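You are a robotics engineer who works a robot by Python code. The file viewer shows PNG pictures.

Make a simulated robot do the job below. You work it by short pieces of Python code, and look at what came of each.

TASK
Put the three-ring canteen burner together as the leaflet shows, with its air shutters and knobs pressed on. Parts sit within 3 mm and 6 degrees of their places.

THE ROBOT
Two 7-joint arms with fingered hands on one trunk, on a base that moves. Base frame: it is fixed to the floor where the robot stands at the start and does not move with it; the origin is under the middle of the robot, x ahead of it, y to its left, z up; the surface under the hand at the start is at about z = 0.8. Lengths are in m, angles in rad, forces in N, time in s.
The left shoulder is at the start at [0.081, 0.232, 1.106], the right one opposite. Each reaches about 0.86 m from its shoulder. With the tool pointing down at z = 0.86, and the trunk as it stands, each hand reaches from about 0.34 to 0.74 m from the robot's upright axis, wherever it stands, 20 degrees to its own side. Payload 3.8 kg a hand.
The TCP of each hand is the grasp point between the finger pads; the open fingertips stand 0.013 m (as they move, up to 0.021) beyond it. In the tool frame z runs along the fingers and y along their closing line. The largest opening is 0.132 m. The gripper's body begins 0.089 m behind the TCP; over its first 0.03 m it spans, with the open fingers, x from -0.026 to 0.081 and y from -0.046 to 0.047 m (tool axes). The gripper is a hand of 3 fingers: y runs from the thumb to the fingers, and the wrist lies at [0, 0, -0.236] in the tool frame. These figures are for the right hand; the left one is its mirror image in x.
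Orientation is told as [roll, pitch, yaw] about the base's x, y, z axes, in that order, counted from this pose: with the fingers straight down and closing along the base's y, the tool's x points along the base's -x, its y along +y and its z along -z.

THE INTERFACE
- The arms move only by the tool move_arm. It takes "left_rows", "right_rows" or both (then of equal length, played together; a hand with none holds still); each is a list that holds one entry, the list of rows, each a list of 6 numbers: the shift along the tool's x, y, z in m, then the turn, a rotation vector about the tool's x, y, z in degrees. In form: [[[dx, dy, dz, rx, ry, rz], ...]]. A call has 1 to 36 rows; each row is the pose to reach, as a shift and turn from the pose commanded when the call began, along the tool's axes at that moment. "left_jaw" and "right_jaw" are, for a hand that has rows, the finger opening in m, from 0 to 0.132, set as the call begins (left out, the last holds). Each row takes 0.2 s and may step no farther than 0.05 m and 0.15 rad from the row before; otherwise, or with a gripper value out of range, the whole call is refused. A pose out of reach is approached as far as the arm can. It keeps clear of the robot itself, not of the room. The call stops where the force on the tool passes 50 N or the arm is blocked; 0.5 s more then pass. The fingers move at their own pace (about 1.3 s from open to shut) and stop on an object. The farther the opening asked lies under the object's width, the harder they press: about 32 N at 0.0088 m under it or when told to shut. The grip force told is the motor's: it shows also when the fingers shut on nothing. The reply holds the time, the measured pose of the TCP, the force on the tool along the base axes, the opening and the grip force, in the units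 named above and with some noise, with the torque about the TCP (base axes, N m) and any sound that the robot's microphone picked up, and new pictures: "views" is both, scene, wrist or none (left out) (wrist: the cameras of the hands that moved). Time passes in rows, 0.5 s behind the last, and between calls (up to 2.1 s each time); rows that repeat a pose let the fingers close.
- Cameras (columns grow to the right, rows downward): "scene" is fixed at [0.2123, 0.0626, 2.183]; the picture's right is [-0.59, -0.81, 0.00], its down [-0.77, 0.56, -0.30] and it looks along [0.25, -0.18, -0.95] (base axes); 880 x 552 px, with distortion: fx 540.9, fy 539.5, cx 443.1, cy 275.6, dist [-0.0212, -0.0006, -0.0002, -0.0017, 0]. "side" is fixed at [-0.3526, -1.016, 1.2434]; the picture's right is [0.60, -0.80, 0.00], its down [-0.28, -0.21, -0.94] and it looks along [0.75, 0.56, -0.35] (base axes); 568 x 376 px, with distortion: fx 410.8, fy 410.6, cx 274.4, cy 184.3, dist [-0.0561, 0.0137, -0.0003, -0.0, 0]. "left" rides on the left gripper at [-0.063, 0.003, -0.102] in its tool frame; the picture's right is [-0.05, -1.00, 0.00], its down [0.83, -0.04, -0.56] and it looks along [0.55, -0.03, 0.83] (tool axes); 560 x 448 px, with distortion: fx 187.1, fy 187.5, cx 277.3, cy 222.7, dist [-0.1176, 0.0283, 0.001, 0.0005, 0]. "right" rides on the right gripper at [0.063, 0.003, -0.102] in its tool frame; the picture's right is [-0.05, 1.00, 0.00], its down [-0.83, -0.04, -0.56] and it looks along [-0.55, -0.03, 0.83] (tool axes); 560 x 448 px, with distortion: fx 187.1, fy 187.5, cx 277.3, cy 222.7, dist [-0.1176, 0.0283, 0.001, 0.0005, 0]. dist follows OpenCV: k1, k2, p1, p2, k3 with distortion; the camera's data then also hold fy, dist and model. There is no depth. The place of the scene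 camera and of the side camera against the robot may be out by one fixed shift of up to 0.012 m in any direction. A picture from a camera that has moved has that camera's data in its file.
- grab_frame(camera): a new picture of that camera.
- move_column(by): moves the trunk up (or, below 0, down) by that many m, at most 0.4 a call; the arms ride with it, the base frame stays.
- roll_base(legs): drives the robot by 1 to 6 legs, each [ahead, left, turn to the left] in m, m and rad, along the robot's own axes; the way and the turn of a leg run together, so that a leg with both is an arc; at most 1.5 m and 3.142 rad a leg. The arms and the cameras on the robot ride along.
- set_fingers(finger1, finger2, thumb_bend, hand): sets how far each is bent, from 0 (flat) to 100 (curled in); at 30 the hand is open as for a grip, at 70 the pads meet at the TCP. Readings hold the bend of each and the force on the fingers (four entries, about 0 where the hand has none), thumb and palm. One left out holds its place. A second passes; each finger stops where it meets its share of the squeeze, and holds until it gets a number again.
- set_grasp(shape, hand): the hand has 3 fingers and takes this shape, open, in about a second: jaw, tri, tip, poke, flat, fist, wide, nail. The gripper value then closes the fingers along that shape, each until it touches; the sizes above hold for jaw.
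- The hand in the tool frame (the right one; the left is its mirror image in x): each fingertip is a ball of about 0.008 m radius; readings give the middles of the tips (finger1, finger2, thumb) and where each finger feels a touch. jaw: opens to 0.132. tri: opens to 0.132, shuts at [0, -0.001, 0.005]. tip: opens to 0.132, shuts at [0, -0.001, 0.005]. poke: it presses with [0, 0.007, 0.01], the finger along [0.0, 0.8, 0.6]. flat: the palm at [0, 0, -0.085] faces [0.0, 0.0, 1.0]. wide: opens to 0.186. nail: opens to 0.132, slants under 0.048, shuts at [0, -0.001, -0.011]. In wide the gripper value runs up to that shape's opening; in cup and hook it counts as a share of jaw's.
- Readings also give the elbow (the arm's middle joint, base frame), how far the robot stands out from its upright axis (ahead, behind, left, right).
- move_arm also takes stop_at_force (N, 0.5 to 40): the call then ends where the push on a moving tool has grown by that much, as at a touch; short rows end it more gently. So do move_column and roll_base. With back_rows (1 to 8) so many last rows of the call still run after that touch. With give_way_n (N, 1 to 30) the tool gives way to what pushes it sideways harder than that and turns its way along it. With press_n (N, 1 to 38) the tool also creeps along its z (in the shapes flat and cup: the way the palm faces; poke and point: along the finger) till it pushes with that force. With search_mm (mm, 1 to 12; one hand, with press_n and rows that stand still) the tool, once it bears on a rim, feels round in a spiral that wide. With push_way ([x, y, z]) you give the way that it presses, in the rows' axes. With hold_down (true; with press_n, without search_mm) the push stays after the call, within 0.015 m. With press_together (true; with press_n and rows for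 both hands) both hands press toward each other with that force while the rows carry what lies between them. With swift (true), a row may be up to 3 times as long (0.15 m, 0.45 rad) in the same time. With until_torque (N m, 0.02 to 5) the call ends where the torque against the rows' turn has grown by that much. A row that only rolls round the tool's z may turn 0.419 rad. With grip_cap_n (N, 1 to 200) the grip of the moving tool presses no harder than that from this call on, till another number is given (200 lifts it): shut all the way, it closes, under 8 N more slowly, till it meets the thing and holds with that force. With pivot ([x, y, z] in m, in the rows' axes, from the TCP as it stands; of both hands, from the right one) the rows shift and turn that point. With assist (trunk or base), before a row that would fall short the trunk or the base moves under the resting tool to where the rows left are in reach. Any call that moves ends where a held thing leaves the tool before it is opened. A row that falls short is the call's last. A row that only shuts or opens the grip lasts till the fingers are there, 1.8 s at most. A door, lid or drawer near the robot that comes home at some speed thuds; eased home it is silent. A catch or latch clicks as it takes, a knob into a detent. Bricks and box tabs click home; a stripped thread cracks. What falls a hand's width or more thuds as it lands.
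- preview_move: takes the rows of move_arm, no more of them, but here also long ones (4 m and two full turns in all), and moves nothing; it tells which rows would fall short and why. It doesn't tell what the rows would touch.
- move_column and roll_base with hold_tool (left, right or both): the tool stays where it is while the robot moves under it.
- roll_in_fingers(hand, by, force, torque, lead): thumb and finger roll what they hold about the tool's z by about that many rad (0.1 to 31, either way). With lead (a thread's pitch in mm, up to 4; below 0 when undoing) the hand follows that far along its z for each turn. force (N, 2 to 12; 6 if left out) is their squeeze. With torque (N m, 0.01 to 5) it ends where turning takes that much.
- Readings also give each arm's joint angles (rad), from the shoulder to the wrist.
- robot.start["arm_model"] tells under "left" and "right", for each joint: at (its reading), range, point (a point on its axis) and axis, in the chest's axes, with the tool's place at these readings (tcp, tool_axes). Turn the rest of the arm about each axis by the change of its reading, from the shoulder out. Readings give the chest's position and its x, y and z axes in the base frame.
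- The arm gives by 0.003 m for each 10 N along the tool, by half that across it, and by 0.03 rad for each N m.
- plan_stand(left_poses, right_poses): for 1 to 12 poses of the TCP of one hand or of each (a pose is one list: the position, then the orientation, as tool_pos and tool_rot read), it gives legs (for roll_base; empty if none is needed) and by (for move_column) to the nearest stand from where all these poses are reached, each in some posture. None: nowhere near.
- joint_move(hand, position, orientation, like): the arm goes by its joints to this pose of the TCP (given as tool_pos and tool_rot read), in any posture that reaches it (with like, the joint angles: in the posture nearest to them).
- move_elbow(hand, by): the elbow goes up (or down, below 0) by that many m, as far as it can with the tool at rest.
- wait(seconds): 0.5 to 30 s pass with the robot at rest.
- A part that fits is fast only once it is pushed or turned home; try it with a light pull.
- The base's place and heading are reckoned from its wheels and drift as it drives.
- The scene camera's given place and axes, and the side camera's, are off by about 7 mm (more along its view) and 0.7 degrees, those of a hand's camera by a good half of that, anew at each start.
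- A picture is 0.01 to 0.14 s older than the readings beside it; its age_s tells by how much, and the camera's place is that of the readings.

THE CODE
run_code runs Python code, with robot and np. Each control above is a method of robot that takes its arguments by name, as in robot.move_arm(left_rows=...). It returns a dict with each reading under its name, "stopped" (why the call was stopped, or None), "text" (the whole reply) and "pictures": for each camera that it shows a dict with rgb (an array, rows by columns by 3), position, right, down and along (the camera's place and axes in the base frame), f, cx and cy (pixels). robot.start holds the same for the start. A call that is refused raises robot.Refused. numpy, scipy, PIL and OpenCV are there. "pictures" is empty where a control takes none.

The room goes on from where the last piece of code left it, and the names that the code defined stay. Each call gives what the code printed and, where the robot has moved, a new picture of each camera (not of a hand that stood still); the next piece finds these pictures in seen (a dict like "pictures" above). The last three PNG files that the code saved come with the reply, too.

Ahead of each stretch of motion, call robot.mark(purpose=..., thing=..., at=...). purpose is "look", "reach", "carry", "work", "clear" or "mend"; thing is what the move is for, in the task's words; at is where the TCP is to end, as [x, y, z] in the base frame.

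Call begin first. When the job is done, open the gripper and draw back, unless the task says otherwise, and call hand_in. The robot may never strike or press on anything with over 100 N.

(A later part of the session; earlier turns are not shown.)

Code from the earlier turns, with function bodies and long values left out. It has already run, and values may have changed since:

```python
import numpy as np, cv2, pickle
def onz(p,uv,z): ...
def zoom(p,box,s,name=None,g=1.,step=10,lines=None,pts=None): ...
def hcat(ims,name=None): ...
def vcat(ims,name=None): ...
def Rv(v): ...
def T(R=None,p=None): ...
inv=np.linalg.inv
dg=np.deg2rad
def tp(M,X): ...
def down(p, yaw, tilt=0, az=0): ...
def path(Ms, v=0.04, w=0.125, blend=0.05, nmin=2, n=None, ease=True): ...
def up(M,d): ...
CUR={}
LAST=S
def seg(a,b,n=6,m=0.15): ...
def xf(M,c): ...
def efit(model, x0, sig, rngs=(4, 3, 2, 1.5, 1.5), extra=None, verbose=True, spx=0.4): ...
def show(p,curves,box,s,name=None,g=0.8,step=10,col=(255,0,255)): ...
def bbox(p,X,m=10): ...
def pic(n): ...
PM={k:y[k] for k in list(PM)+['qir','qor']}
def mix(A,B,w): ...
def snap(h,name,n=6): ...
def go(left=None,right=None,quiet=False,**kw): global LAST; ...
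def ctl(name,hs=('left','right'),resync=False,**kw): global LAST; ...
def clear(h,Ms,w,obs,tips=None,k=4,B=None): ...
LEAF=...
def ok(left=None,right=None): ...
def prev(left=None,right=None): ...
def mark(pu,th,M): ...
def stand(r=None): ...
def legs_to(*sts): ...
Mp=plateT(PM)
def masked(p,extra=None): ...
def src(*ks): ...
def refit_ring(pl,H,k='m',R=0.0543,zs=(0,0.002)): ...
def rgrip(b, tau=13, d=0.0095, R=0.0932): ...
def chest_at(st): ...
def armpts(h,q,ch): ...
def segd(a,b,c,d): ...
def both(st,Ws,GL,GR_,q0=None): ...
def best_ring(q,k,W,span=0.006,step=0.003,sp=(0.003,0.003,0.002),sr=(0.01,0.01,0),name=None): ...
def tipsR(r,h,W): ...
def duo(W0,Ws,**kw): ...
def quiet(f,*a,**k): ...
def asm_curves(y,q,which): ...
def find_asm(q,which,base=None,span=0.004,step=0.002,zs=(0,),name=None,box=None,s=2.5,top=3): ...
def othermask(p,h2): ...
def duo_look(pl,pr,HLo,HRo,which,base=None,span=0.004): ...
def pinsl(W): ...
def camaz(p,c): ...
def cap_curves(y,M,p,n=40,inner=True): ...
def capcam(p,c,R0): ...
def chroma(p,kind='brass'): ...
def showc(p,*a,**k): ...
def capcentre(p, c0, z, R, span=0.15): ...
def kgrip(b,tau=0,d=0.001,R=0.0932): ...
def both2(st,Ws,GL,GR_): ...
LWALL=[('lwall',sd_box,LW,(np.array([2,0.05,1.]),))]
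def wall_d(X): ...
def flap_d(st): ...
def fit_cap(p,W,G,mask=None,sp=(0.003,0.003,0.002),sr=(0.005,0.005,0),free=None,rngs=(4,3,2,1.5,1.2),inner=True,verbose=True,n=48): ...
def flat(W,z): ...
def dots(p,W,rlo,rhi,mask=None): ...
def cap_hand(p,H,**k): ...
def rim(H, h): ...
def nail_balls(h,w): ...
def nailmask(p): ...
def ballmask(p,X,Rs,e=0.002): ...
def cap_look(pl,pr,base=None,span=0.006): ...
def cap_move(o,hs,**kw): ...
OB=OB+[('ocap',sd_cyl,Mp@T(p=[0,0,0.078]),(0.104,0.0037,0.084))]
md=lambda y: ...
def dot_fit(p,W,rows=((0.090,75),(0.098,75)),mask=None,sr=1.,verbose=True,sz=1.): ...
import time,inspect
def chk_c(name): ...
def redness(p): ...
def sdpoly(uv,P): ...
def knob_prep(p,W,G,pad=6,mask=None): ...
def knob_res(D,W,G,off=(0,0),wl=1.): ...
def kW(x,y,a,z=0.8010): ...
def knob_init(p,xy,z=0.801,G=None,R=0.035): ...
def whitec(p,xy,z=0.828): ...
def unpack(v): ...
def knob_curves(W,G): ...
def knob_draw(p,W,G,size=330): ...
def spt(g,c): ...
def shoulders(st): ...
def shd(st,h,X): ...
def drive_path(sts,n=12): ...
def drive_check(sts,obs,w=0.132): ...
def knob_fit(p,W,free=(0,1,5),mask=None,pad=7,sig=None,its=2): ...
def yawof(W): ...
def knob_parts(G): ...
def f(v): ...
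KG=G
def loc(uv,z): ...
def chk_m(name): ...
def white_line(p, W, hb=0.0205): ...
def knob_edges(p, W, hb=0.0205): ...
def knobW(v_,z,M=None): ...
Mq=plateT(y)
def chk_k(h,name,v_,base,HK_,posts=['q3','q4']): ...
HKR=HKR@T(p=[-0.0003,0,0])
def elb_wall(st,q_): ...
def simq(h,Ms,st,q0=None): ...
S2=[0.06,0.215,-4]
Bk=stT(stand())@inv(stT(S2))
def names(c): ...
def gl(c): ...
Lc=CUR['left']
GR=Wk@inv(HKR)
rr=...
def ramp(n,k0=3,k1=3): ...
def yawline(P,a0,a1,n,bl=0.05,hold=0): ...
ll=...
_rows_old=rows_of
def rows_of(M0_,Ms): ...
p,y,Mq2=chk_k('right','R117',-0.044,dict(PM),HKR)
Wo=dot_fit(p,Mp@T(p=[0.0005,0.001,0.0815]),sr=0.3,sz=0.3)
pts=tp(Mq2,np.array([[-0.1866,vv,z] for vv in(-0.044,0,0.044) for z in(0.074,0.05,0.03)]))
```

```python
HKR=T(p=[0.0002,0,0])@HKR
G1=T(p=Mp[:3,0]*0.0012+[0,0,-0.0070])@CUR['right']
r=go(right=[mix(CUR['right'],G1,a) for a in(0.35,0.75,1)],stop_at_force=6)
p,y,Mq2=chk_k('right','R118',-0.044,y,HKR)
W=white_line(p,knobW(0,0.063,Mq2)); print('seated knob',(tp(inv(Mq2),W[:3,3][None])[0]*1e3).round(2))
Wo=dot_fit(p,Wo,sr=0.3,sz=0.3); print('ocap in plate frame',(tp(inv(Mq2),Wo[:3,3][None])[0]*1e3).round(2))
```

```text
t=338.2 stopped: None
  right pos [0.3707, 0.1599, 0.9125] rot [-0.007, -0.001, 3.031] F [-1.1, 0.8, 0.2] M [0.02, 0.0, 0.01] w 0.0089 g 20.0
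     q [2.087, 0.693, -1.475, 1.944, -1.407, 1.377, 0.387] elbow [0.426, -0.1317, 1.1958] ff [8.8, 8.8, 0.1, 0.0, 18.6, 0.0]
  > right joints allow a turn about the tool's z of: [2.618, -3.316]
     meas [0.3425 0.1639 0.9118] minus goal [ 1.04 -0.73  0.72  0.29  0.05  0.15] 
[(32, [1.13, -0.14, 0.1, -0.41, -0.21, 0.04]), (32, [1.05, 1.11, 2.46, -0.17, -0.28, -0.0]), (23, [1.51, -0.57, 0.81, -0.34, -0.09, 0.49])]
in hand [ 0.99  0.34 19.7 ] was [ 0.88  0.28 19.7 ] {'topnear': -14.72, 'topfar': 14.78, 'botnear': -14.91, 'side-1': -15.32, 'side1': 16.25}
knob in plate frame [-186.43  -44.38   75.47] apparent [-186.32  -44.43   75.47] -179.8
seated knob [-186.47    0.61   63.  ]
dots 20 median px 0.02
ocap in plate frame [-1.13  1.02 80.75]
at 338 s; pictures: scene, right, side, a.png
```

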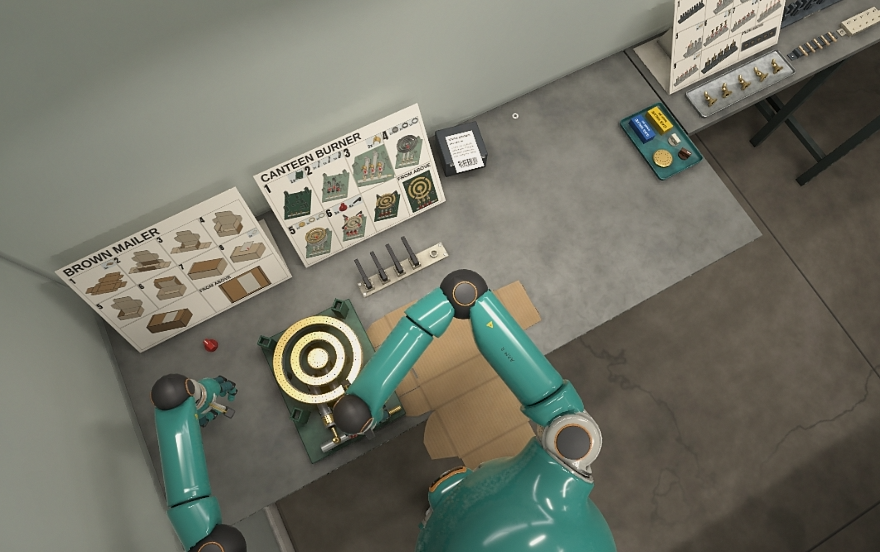

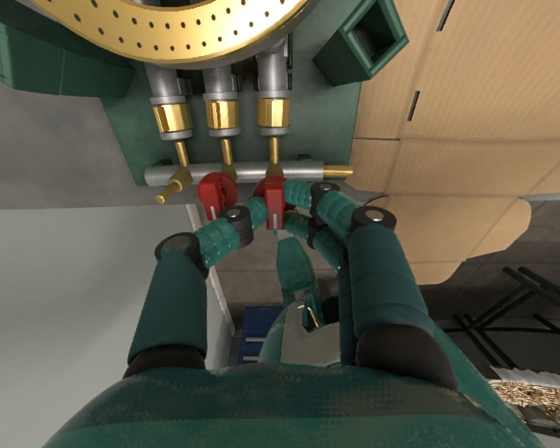

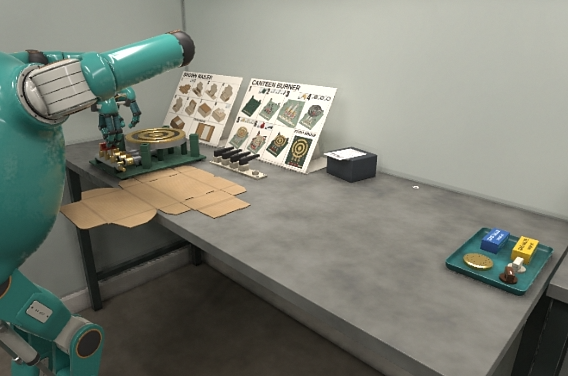

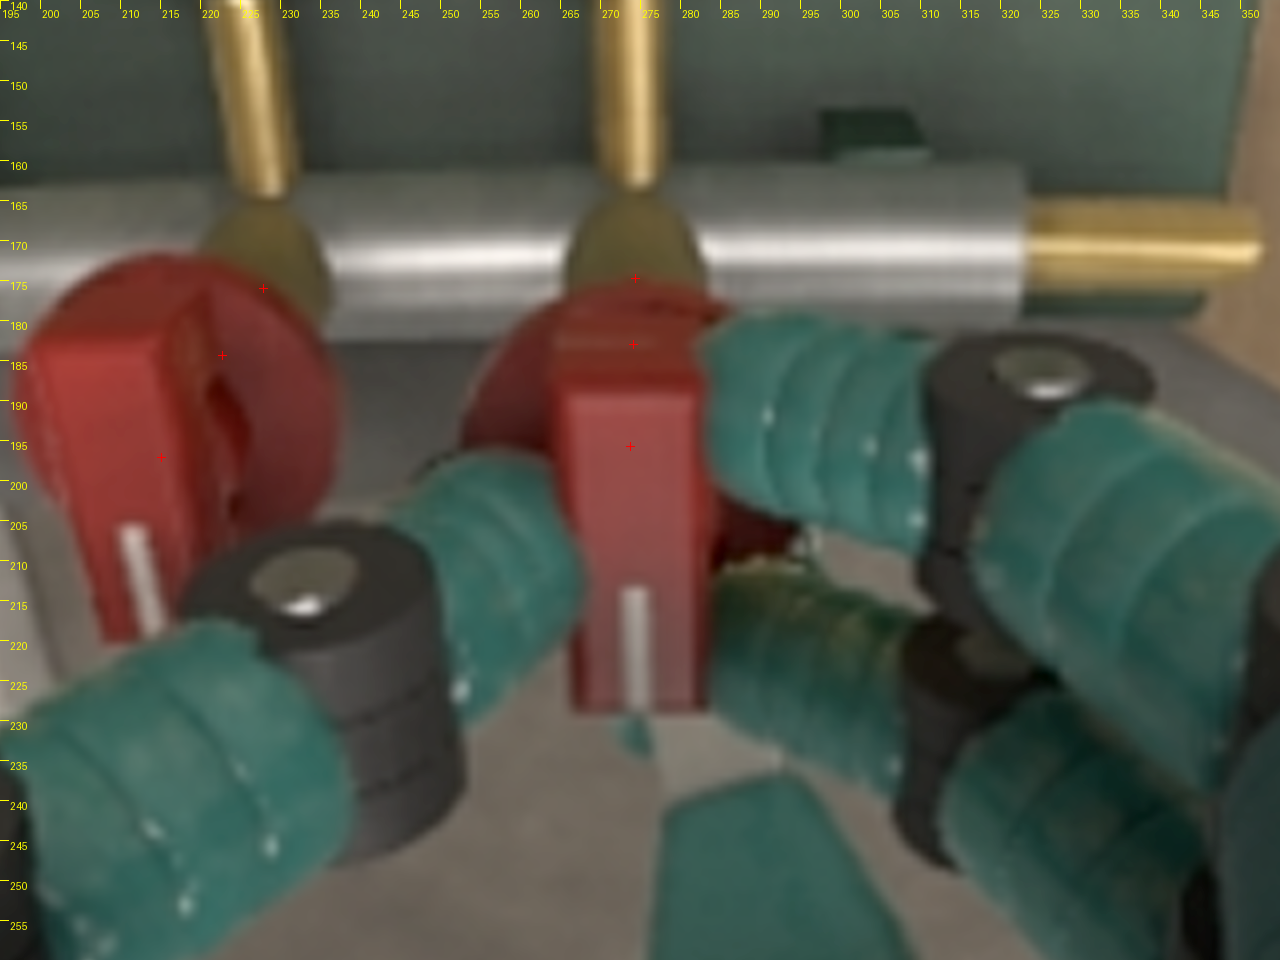

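```python
G1=T(p=Mp[:3,1]*0.0002)@CUR['right']
rr=[up(G1,-z) for z in np.r_[0.002,0.004,np.arange(0.0065,0.027,0.0025)]]
mark('work','red knob',up(G1,-0.0125))
r=go(right=rr,stop_at_force=22,grip_cap_n=30)
print(r['right_fingertips'],r.get('right_touch'))
p,y,Mq2=chk_k('right','R119',-0.044,y,HKR)
```

```text
t=340.8 stopped: stopped in row 11 (right hand): the force on the tool changed by as much as was asked; the commanded pose now lies on the row's line, as far along as the tool got
  right pos [0.3704, 0.1601, 0.8982] rot [-0.007, -0.001, 3.031] F [1.0, -0.7, 3.3] M [-0.04, 0.01, 0.0] w 0.0095 g 30.1
     q [2.066, 0.681, -1.487, 1.943, -1.436, 1.367, 0.394] elbow [0.4265, -0.1299, 1.1894] ff [14.8, 15.2, 0.0, 0.0, 31.8, 0.0]
  > right joints allow a turn about the tool's z of: [2.618, -3.316]
  > heard: snap
  > stopped in row 11 (right hand): the force on the tool changed by as much as was asked; the commanded pose now lies on the row's line, as far along as the tool got
     meas [0.342  0.1639 0.899 ] minus goal [ 0.54 -1.   14.37  0.27  0.01  0.15] RESYNC
[[0.0123, 0.0125, 0.0035], [-0.0123, 0.0115, 0.0053], [-0.0001, -0.0113, 0.0024]] [[0.0117, 0.0071, 0.0039], [-0.0112, 0.0061, 0.0048], [-0.0003, -0.0059, 0.0036]]
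[(28, [1.94, -1.12, 1.22, -0.47, -0.29, 0.13]), (28, [1.94, -1.07, 1.35, -0.46, -0.29, 0.13]), (28, [1.95, -1.06, 1.33, -0.44, -0.29, 0.12])]
in hand [ 0.92  0.65 19.7 ] was [ 0.88  0.28 19.7 ] {'topnear': -14.77, 'topfar': 14.77, 'botnear': -15.94, 'side-1': -15.63, 'side1': 16.04}
knob in plate frame [-186.74  -43.81   62.48] apparent [-186.7   -44.17   62.48] -179.8
at 341 s; pictures: scene, right, side, a.png
```

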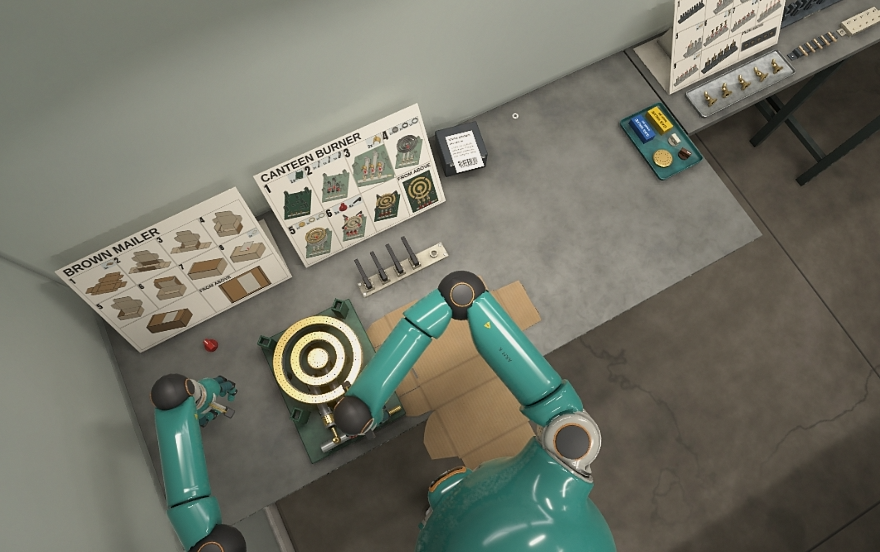

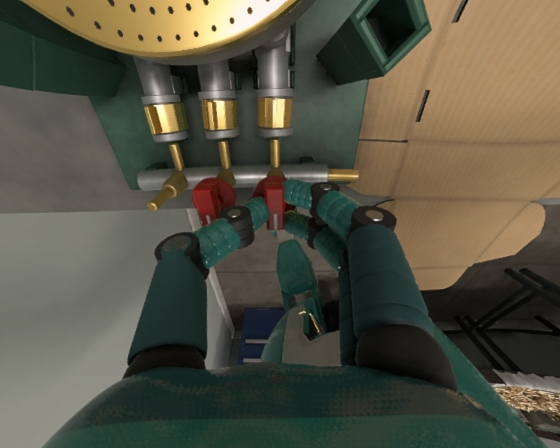

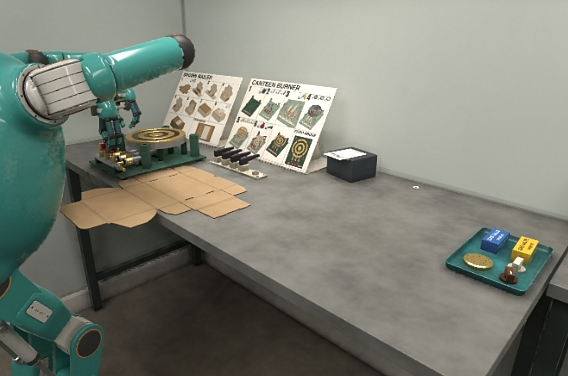

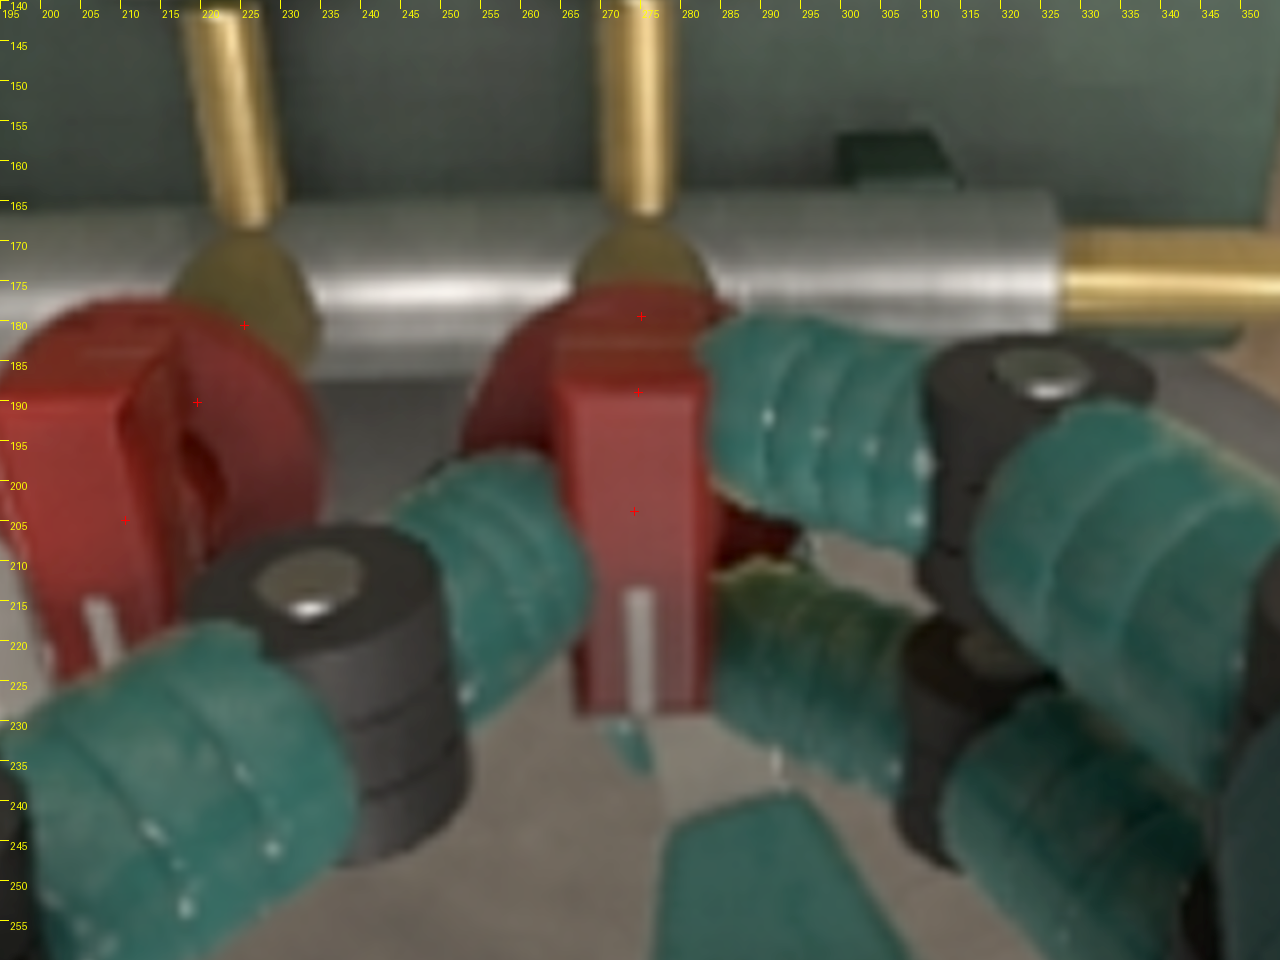

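```python
mark('clear','red knob',up(CUR['right'],0.04))
r=go(right=[CUR['right']]*2,right_jaw=0.018)
print(r['right_fingertips'],r.get('right_touch'))
p=snap('right','R120'); zoom(p,(175,160,345,260),7,name='a.png',g=0.8)
```

```text
t=342.3 stopped: None
  right pos [0.3707, 0.1596, 0.8973] rot [-0.007, -0.001, 3.031] F [-0.8, 1.2, 0.6] M [0.01, 0.01, -0.01] w 0.0181 g 0.0
     q [2.065, 0.681, -1.487, 1.946, -1.438, 1.365, 0.396] elbow [0.4265, -0.1299, 1.1894] ff [0.8, 0.0, 0.0, 0.0, 0.3, 0.0]
  > right joints allow a turn about the tool's z of: [2.618, -3.316]
     meas [0.3419 0.1643 0.8968] minus goal [-0.11  0.41 -2.23  0.   -0.   -0.  ] 
[[0.0117, 0.0148, 0.0041], [-0.0122, 0.015, 0.004], [0.0, -0.0145, 0.0023]] [[0.0077, 0.0131, 0.0141], None, None]
at 342 s; pictures: scene, right, side, a.png
```

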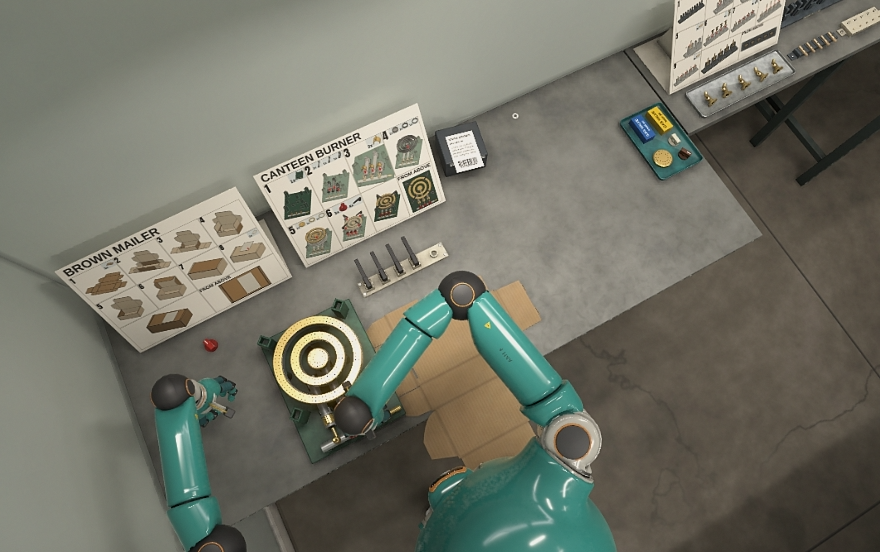

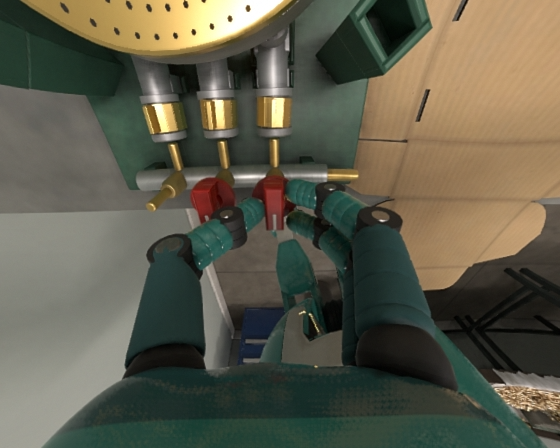

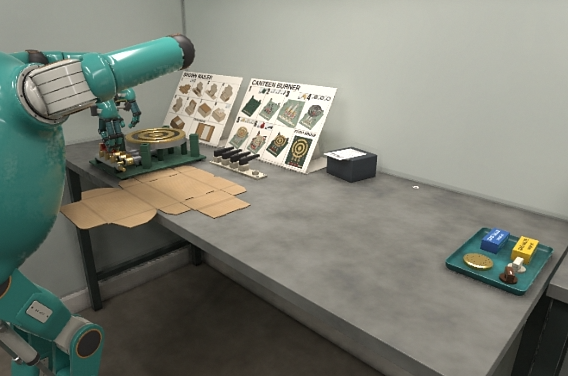

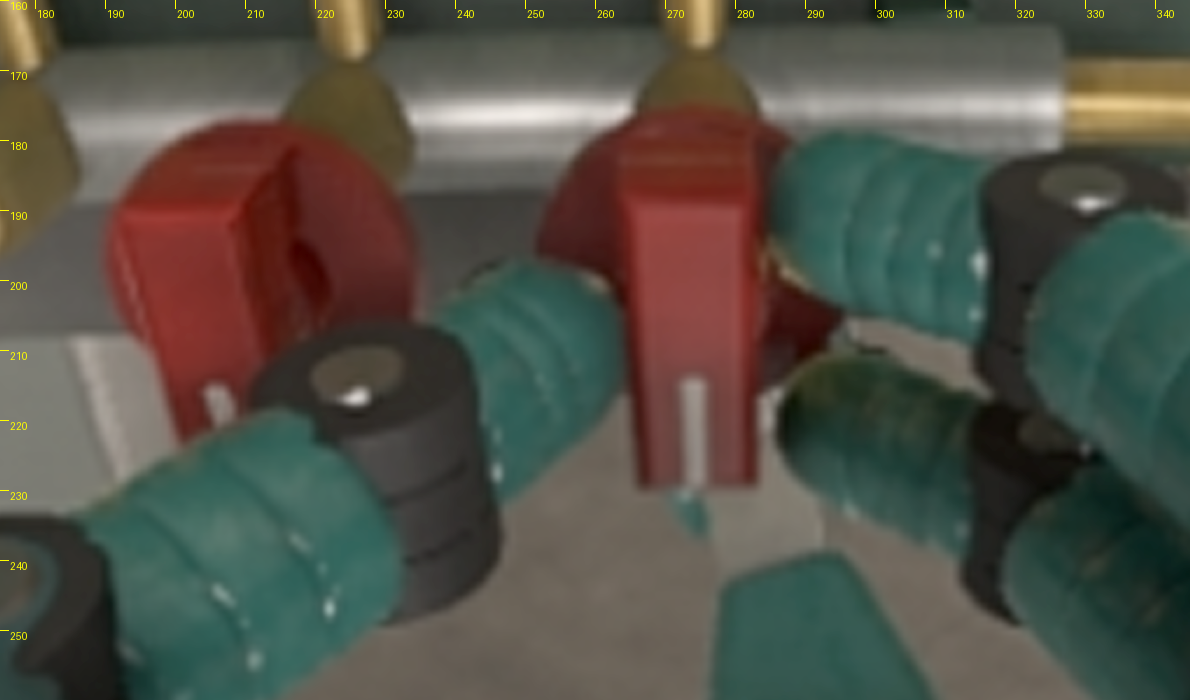

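```python
Rcur=CUR['right']
TR=Bk@down([0.607,-0.156,0.905],171.4)
pre=[up(Rcur,z) for z in (0.003,0.011,0.026)]
rr=pre+path([pre[-1],up(Rcur,0.05),down([0.42,0.03,0.955],177),down([0.55,-0.12,0.93],183),TR],v=0.04)
print(len(rr),TR[:3,3].round(3),clear('right',rr[2:],0.022,OB+LEAF))
ok(right=rr)
mark('reach','black pan support',down([0.614,-0.158,0.85],171.4))
r=go(right=rr,right_jaw=0.021,grip_cap_n=200)
print(r['right_fingertips'])
p=snap('right','R121')
sts=[[-0.02,0.15,5],S2]
drive_check(sts,OB+LEAF+LWALL,0.022)
print([flap_d(s_) for s_ in drive_path([S2],8)],[flap_d(s_) for s_ in drive_path(sts,5)])
print(min(elb_wall(s_,np.array(LAST['left_joint angles'])) for s_ in drive_path(sts,5)))
```

```text
16 [ 0.586 -0.147  0.905] [('stem', 25.4), ('q3', 44.1), ('valve', 44.7), ('tab', 62.3)]
every row is in reach
t=346.0 stopped: None
  right pos [0.6148, -0.1524, 0.9066] rot [0.005, 0.0, -3.052] F [0.2, -0.6, 0.6] M [0.03, 0.02, 0.0] w 0.0205 g 0.1
     q [1.861, 1.283, -1.478, 1.428, -1.382, 1.449, -0.951] elbow [0.3709, -0.3235, 1.1755] ff [0.1, 0.0, 0.0, 0.1, 0.0, 0.1]
  > right joints allow a turn about the tool's z of: [4.014, -1.92]
     meas [ 0.5862 -0.1471  0.9063] minus goal [-0.08 -0.07  1.25 -0.27  0.05  0.09] 
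[[0.0116, 0.0188, 0.0055], [-0.012, 0.018, 0.0056], [-0.0001, -0.0195, 0.0043]]
flap 0.021
left [('leaf', 86.5), ('ocap', 87.1), ('q2', 88.0), ('out', 89.3)] [0.728 0.39  0.9  ]
right [('q1', 134.6), ('leaf', 139.1), ('ocap', 156.1), ('out', 158.4)] [ 0.607 -0.156  0.905]
[0.027, 0.02, 0.015, 0.011, 0.01, 0.012, 0.016, 0.022] [0.027, 0.027, 0.028, 0.031, 0.034, 0.034, 0.027, 0.023, 0.021, 0.022]
0.08816615600624655
at 346 s; pictures: scene, right, side
```

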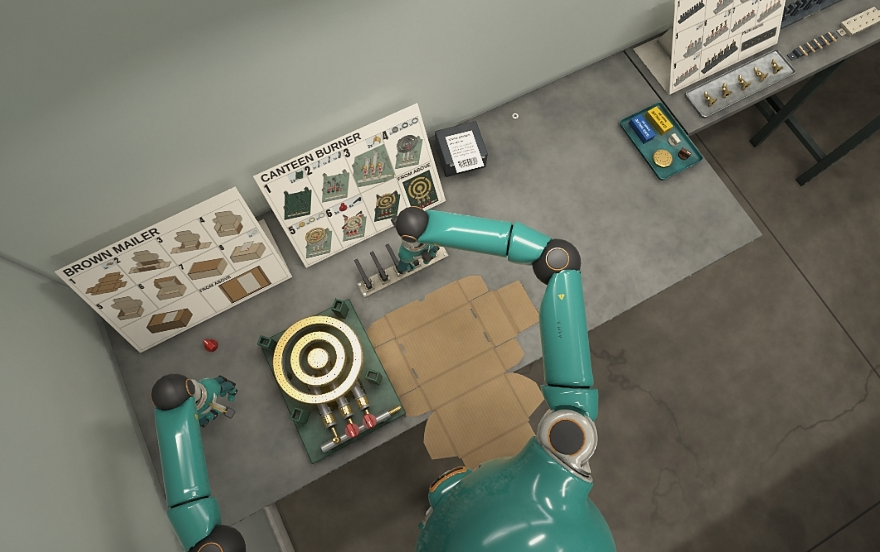

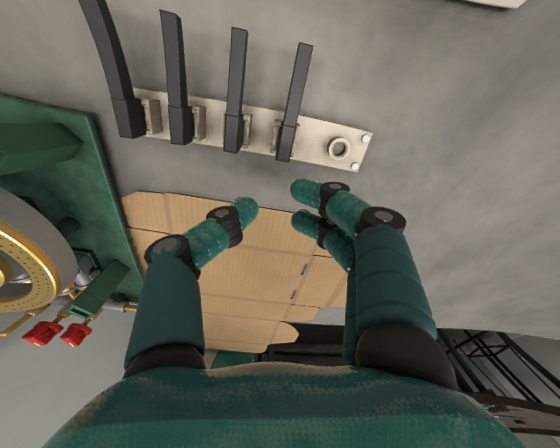

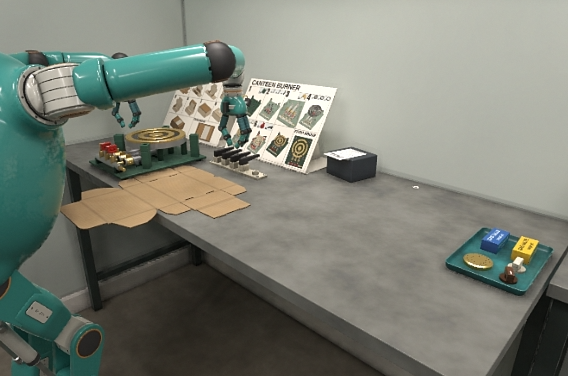

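```python
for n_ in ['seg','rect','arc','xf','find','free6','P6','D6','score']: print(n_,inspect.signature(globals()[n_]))
c_1=seg([0,0,0],[0.01,0,0],3) if len(inspect.signature(seg).parameters)>=3 else None; print(c_1)
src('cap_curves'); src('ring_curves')
zoom(p,(70,0,380,180),5.5,name='a.png',g=0.6)
```

```text
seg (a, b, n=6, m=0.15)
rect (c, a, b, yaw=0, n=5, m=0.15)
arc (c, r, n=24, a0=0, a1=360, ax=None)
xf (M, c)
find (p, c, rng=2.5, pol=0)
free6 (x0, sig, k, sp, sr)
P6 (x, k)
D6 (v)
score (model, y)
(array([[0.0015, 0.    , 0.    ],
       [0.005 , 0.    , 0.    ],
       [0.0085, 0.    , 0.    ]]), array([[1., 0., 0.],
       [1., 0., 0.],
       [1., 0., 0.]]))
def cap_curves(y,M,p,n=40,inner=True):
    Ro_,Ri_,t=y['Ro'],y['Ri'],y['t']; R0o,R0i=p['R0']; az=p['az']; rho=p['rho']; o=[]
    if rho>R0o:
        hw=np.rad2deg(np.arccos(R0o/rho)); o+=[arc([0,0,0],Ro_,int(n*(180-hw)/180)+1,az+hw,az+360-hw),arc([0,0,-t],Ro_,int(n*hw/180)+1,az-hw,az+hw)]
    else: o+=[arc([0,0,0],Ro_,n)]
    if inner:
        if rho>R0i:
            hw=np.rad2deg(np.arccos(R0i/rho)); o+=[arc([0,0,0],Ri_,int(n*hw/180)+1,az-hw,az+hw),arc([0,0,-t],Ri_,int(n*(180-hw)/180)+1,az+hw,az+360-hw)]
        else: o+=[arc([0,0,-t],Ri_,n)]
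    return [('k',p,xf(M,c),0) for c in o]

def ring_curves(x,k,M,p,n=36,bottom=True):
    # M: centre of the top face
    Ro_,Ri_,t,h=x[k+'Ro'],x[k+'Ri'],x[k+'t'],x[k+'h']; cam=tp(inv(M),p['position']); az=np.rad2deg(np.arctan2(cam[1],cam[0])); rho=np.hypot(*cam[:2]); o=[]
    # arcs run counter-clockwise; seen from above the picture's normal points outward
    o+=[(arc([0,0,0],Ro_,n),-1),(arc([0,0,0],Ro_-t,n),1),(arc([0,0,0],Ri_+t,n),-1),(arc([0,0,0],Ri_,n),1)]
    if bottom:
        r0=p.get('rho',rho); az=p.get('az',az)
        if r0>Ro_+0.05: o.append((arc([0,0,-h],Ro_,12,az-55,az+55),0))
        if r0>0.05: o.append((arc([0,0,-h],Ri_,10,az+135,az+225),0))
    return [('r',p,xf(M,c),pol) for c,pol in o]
at 346 s; pictures: a.png
```

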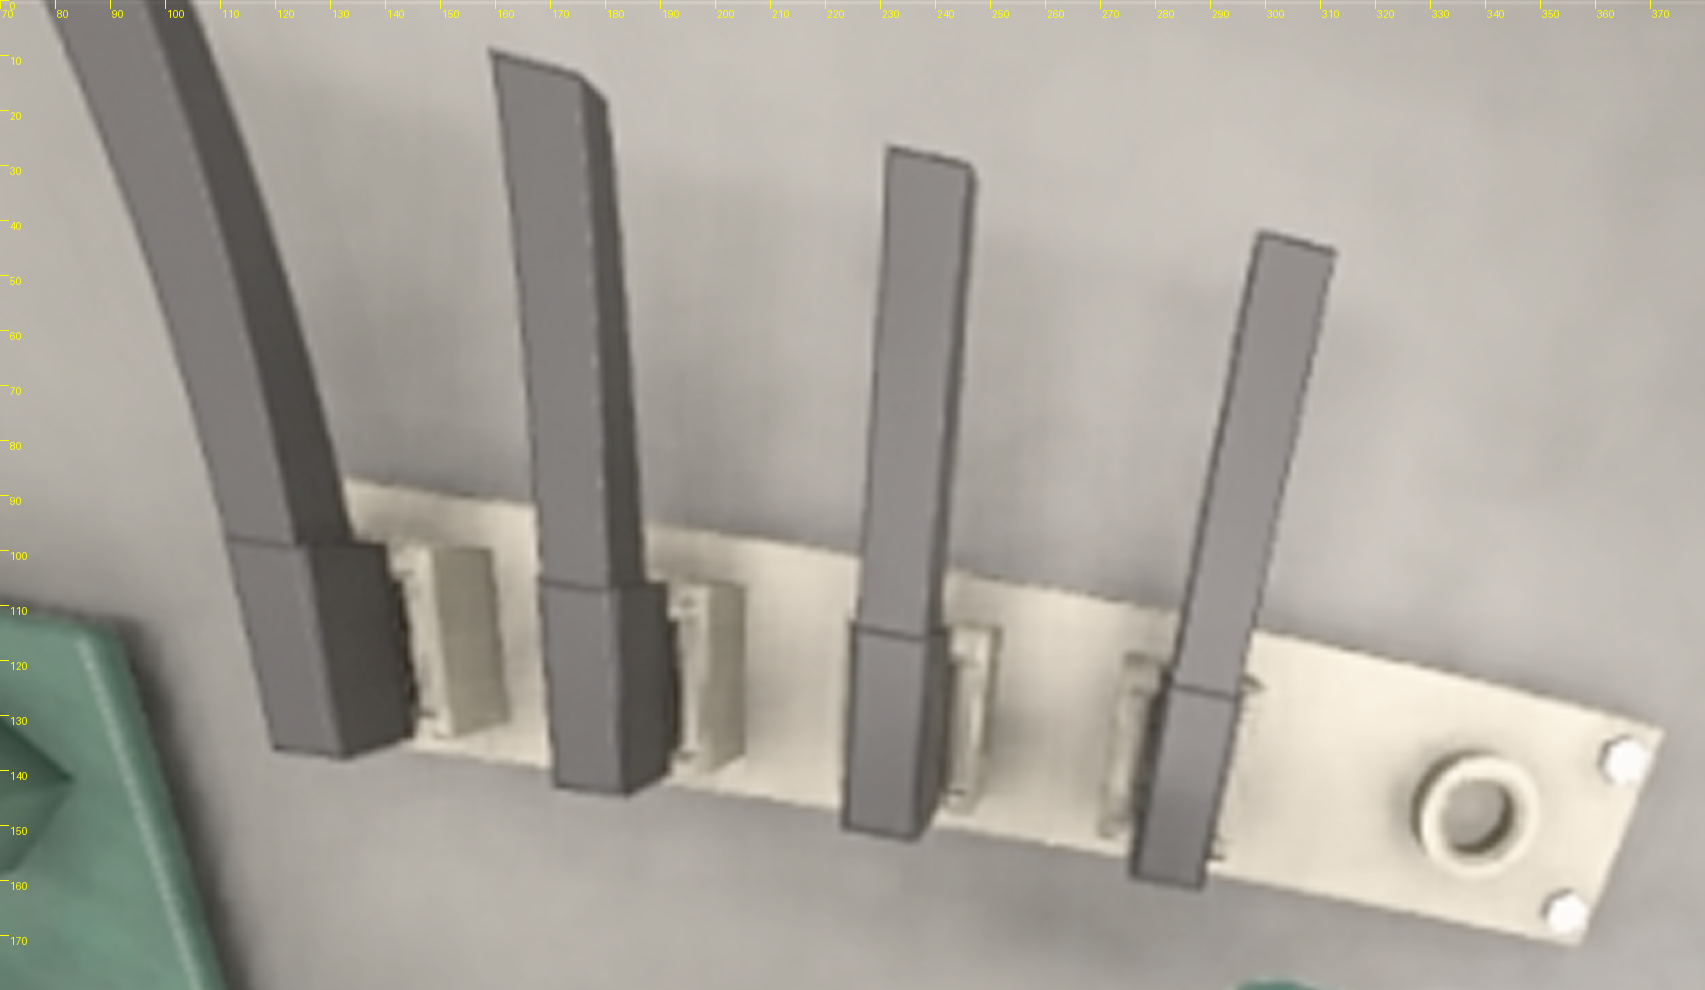

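```python
SG=dict(hl=0.0286,hw=0.0117,hh=0.0186,L=0.0669,aw=0.0097,rh=0.0122,tth=0.0057)
def sup_curves(g,M_,p_,cam,sides=True):
    a,w,h,L_,aw=g['hl']/2,g['hw']/2,g['hh'],g['L'],g['aw']/2; o=[]
    for s_ in(-1,1): o+=[seg([-a,s_*w,0],[a,s_*w,0],4),seg([a,s_*aw,0],[L_,s_*aw,0],7,0.08)]
    o+=[seg([-a,-w,0],[-a,w,0],3,0.25)]
    if cam[0]<L_-0.002: o+=[seg([L_,-aw,0],[L_,aw,0],3,0.25)]
    elif cam[0]>L_+0.025: o+=[seg([L_,-aw,-g['tth']],[L_,aw,-g['tth']],3,0.25)]
    else: o+=[seg([L_,-aw,0],[L_,aw,0],3,0.25)]
    if sides and abs(cam[1])>0.04:
        s_=np.sign(cam[1]); o+=[seg([a,s_*aw,-g['rh']],[L_,s_*aw,-g['tth']],6),seg([-a,s_*w,0],[-a,s_*w,-h],3),seg([L_,s_*aw,0],[L_,s_*aw,-g['tth']],2,0.35)]
    return [('s',p_,xf(M_,c),0) for c in o]
def rackT(g,i): return kW(g['x'],g['y'],g['a'],g['z'])@T(p=[0,i*g['pitch'],0])@T(Rv([0,g['sag'],0]))
pics={'R121':masked(pic('R121')),'R62':masked(pic('R62')),'R61':masked(pic('R61')),'L15':masked(pic('L15'))}
g=dict(SG,x=0.6141,y=-0.1578,z=0.8491,a=-0.153,pitch=0.0445,sag=0.0)
# rough offset in R121 from the head's back corners of support 0
c=onz(pic('R121'),(281.6,160.0),0.849); print(c, tp(rackT(g,0),np.array([[-0.0143,0,0]])))
d0=c-tp(rackT(g,0),np.array([[-0.0143,0,0]]))[0]
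g['x']+=d0[0]; g['y']+=d0[1]
sig=dict(hl=0.002,hw=0.002,L=0.003,aw=0.002,rh=0.002,tth=0.002,x=0.003,y=0.003,z=0.003,a=0.02,pitch=0.002,sag=0.03)
for n_,o_ in(('R62',(0,0,0)),('R61',(0,0,0)),('L15',(0.0017,0.0023,-0.0012))):
    for k,v_,s_ in zip('xyza',(o_[0]-d0[0],o_[1]-d0[1],o_[2],0),(0.004,0.004,0.0015,0.015)): g[n_+k]=v_; sig[n_+k]=s_
cams={}
def gp(g,n_):
    h=dict(g)
    if n_!='R121':
        for k in 'xyza': h[k]=g[k]+g[n_+k]
    return h
for n_ in pics:
    for i in range(4): cams[n_,i]=tp(inv(rackT(gp(g,n_),i)),pics[n_]['position'])
def mdl(g): return [c for n_ in pics for i in range(4) for c in sup_curves(g,rackT(gp(g,n_),i),pics[n_],cams[n_,i])]
g=efit(mdl,g,sig,rngs=(5,4,3,2,1.5,1.2))
cs=lambda n_:[c for _,pp,c,_ in mdl(g) if pp is pics[n_]]
vcat([show(pics['R121'],cs('R121'),(70,0,330,180),5,g=0.6),hcat([show(pics['R62'],cs('R62'),(185,240,315,360),5,g=0.6),show(pics['L15'],cs('L15'),(340,20,500,140),4,g=0.6)])],'a.png')
```

```text
[ 0.6039 -0.1529  0.849 ] [[ 0.6    -0.1556  0.8491]]
hl=0.0290(0.0018) hw=0.0115(0.0002) L=0.0676(0.0011) aw=0.0099(0.0001) rh=0.0130(0.0004) tth=0.0065(0.0003) x=0.6173(0.0009) y=-0.1553(0.0002) z=0.8489(0.0013) a=-0.1484(0.0016) pitch=0.0447(0.0004) sag=-0.0020(0.0028) R62x=-0.0038(0.0005) R62y=-0.0016(0.0011) R62z=0.0005(0.0006) R62a=-0.0062(0.0033) R61x=-0.0037(0.0005) R61y=-0.0018(0.0010) R61z=0.0016(0.0004) R61a=-0.0046(0.0030) L15x=-0.0035(0.0013) L15y=0.0010(0.0024) L15z=0.0009(0.0004) L15a=0.0001(0.0036)
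  n 543 median px 0.09 in 0.7px 0.98
at 346 s; pictures: a.png
```

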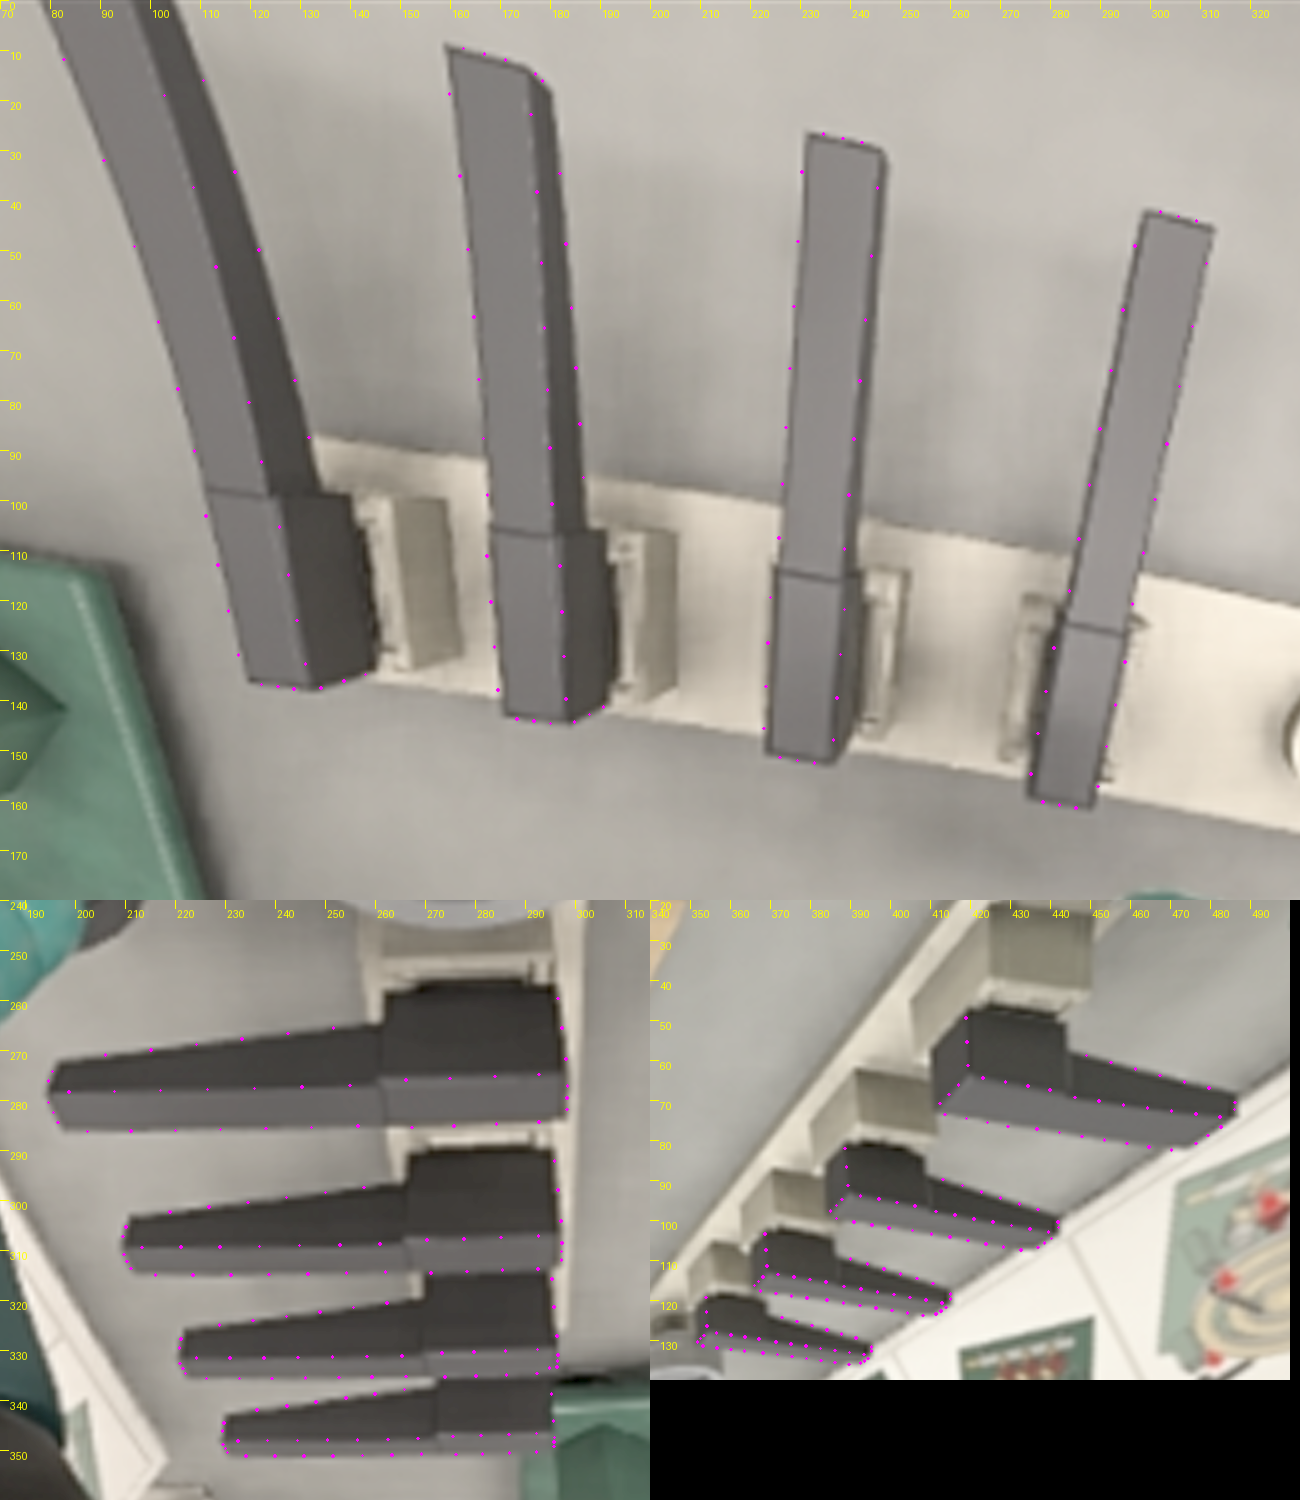

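```python
gR=dict(g); SG={k:g[k] for k in SG}
F_=rackT(g,0); print('seam',(tp(inv(F_),onz(pic('R121'),(288.2,125.2),g['z'])[None])*1e3).round(2),(tp(inv(rackT(g,1)),onz(pic('R121'),(230.8,114.3),g['z'])[None])*1e3).round(2))
mark('reach','red knob and black pan support',down([0.744,0.389,0.82],193.6))
r=ctl('roll_base',resync=True,legs=legs_to(*sts))
print(stand())
p=snap('right','R122'); q=snap('left','L112')
```

```text
seam [[14.39  0.66 -0.03]] [[14.64  0.89 -0.03]]
t=348.4 stopped: None
  left pos [0.7605, 0.378, 0.8973] rot [0.001, -0.008, -2.914] F [-0.7, 0.0, 0.2] M [0.0, 0.0, -0.01] w 0.0213 g 0.0
     q [1.881, 0.827, -1.393, 0.913, -1.449, 1.531, 2.368] elbow [0.4963, 0.5135, 1.141] ff [0.0, 0.1, 0.0, 0.0, 0.0, 0.1]
  right pos [0.6336, -0.1668, 0.9063] rot [0.007, -0.003, 2.983] F [0.4, 0.1, -0.3] M [-0.03, 0.01, -0.02] w 0.0205 g 0.1
     q [1.859, 1.283, -1.478, 1.431, -1.382, 1.449, -0.946] elbow [0.3534, -0.2771, 1.1769] ff [0.0, 0.0, 0.0, 0.0, 0.0, 0.0]
     meas left [0.7316 0.3813 0.8965] minus cur [155.94 -30.81  -3.5   -0.21   0.37 -14.19]
     meas right [ 0.6046 -0.1621  0.9054] minus cur [ 18.33 -15.06   0.37  -0.36   0.12 -14.12]
[ 0.056   0.2131 -4.5184]
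at 348 s; pictures: scene, right, left, side
```

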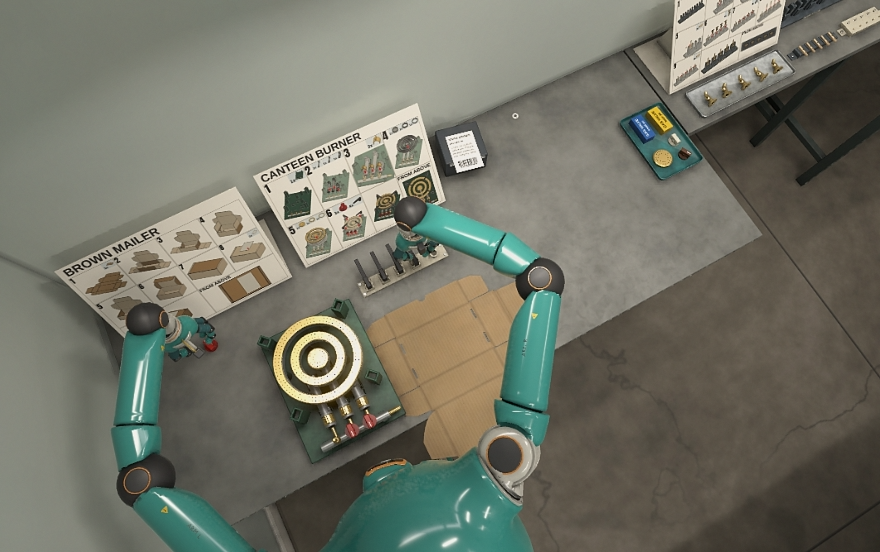

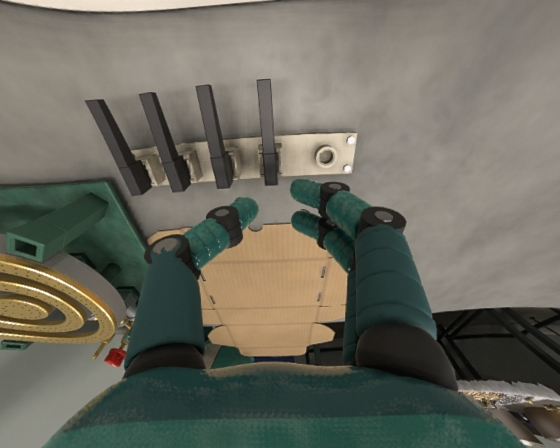

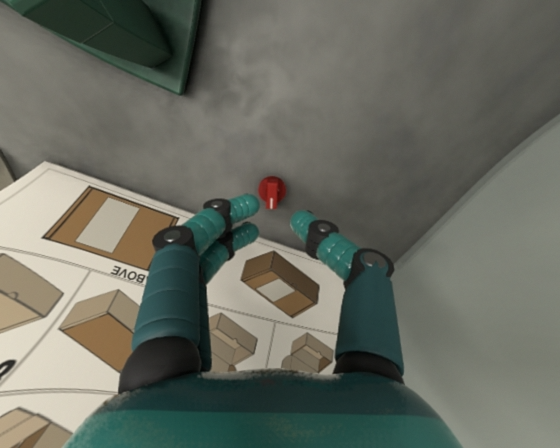

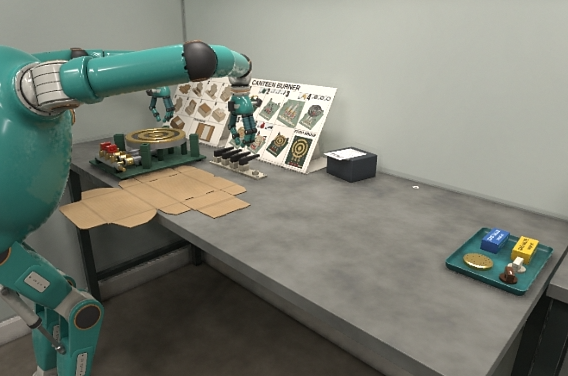

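```python
def fit_rack(p_,g0_,idx,sg=None,rngs=(4,3,2,1.5,1.2)):
    pm=masked(p_); cm_={i:tp(inv(rackT(g0_,i)),pm['position']) for i in idx}
    md=lambda g_:[c for i in idx for c in sup_curves(g_,rackT(g_,i),pm,cm_[i])]
    g_=efit(md,{k:g0_[k] for k in list(SG)+['x','y','z','a','pitch','sag']},sg or dict(x=0.004,y=0.004,z=0.003,a=0.02),rngs=rngs)
    cs=[c for _,_,c,_ in md(g_)]; bb=np.array(bbox(p_,np.vstack([c[0] for c in cs]),10)); bb=np.clip(bb,0,[560,400,560,400])
    return g_,show(p_,cs,bb,min(1100/(bb[2]-bb[0]),800/(bb[3]-bb[1])),g=0.6)
g=dict(gR); c=onz(p,(271.5,185),0.849); d0=c-tp(rackT(g,0),np.array([[-0.0145,0,0]]))[0]; g['x']+=d0[0]; g['y']+=d0[1]; g['a']-=0.005
g,im=fit_rack(p,g,range(4))
c=onz(q,(272,197),0.8205); W=white_line(q,kW(c[0]-0.002,c[1],dg(13),0.800)); print(W[:3,3].round(4),yawof(W),knob_edges(q,W)); WKL=W
A_=np.array([[g['x'],g['y']],WKL[:2,3]]); Bw=np.array([[gR['x'],gR['y']],[0.7445,0.389]])
da=np.arctan2(*(Bw[1]-Bw[0])[::-1])-np.arctan2(*(A_[1]-A_[0])[::-1]); print(np.degrees(da),np.degrees(gR['a']-g['a']),np.linalg.norm(A_[1]-A_[0]),np.linalg.norm(Bw[1]-Bw[0]))
hcat([im,knob_draw(q,W,KG,500)],'a.png')
```

```text
x=0.6141(0.0002) y=-0.1606(0.0001) z=0.8489(0.0002) a=-0.1563(0.0016)
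  n 143 median px 0.16 in 0.7px 0.96
[0.7461 0.3799 0.8   ] 13.32374643579046 {'topnear': -15.24, 'topfar': 15.27, 'botnear': -15.45, 'side-1': -14.91, 'side1': 15.7}
0.5699056370724649 0.4499619125965332 0.5564321789540998 0.5589781174748575
at 348 s; pictures: a.png
```

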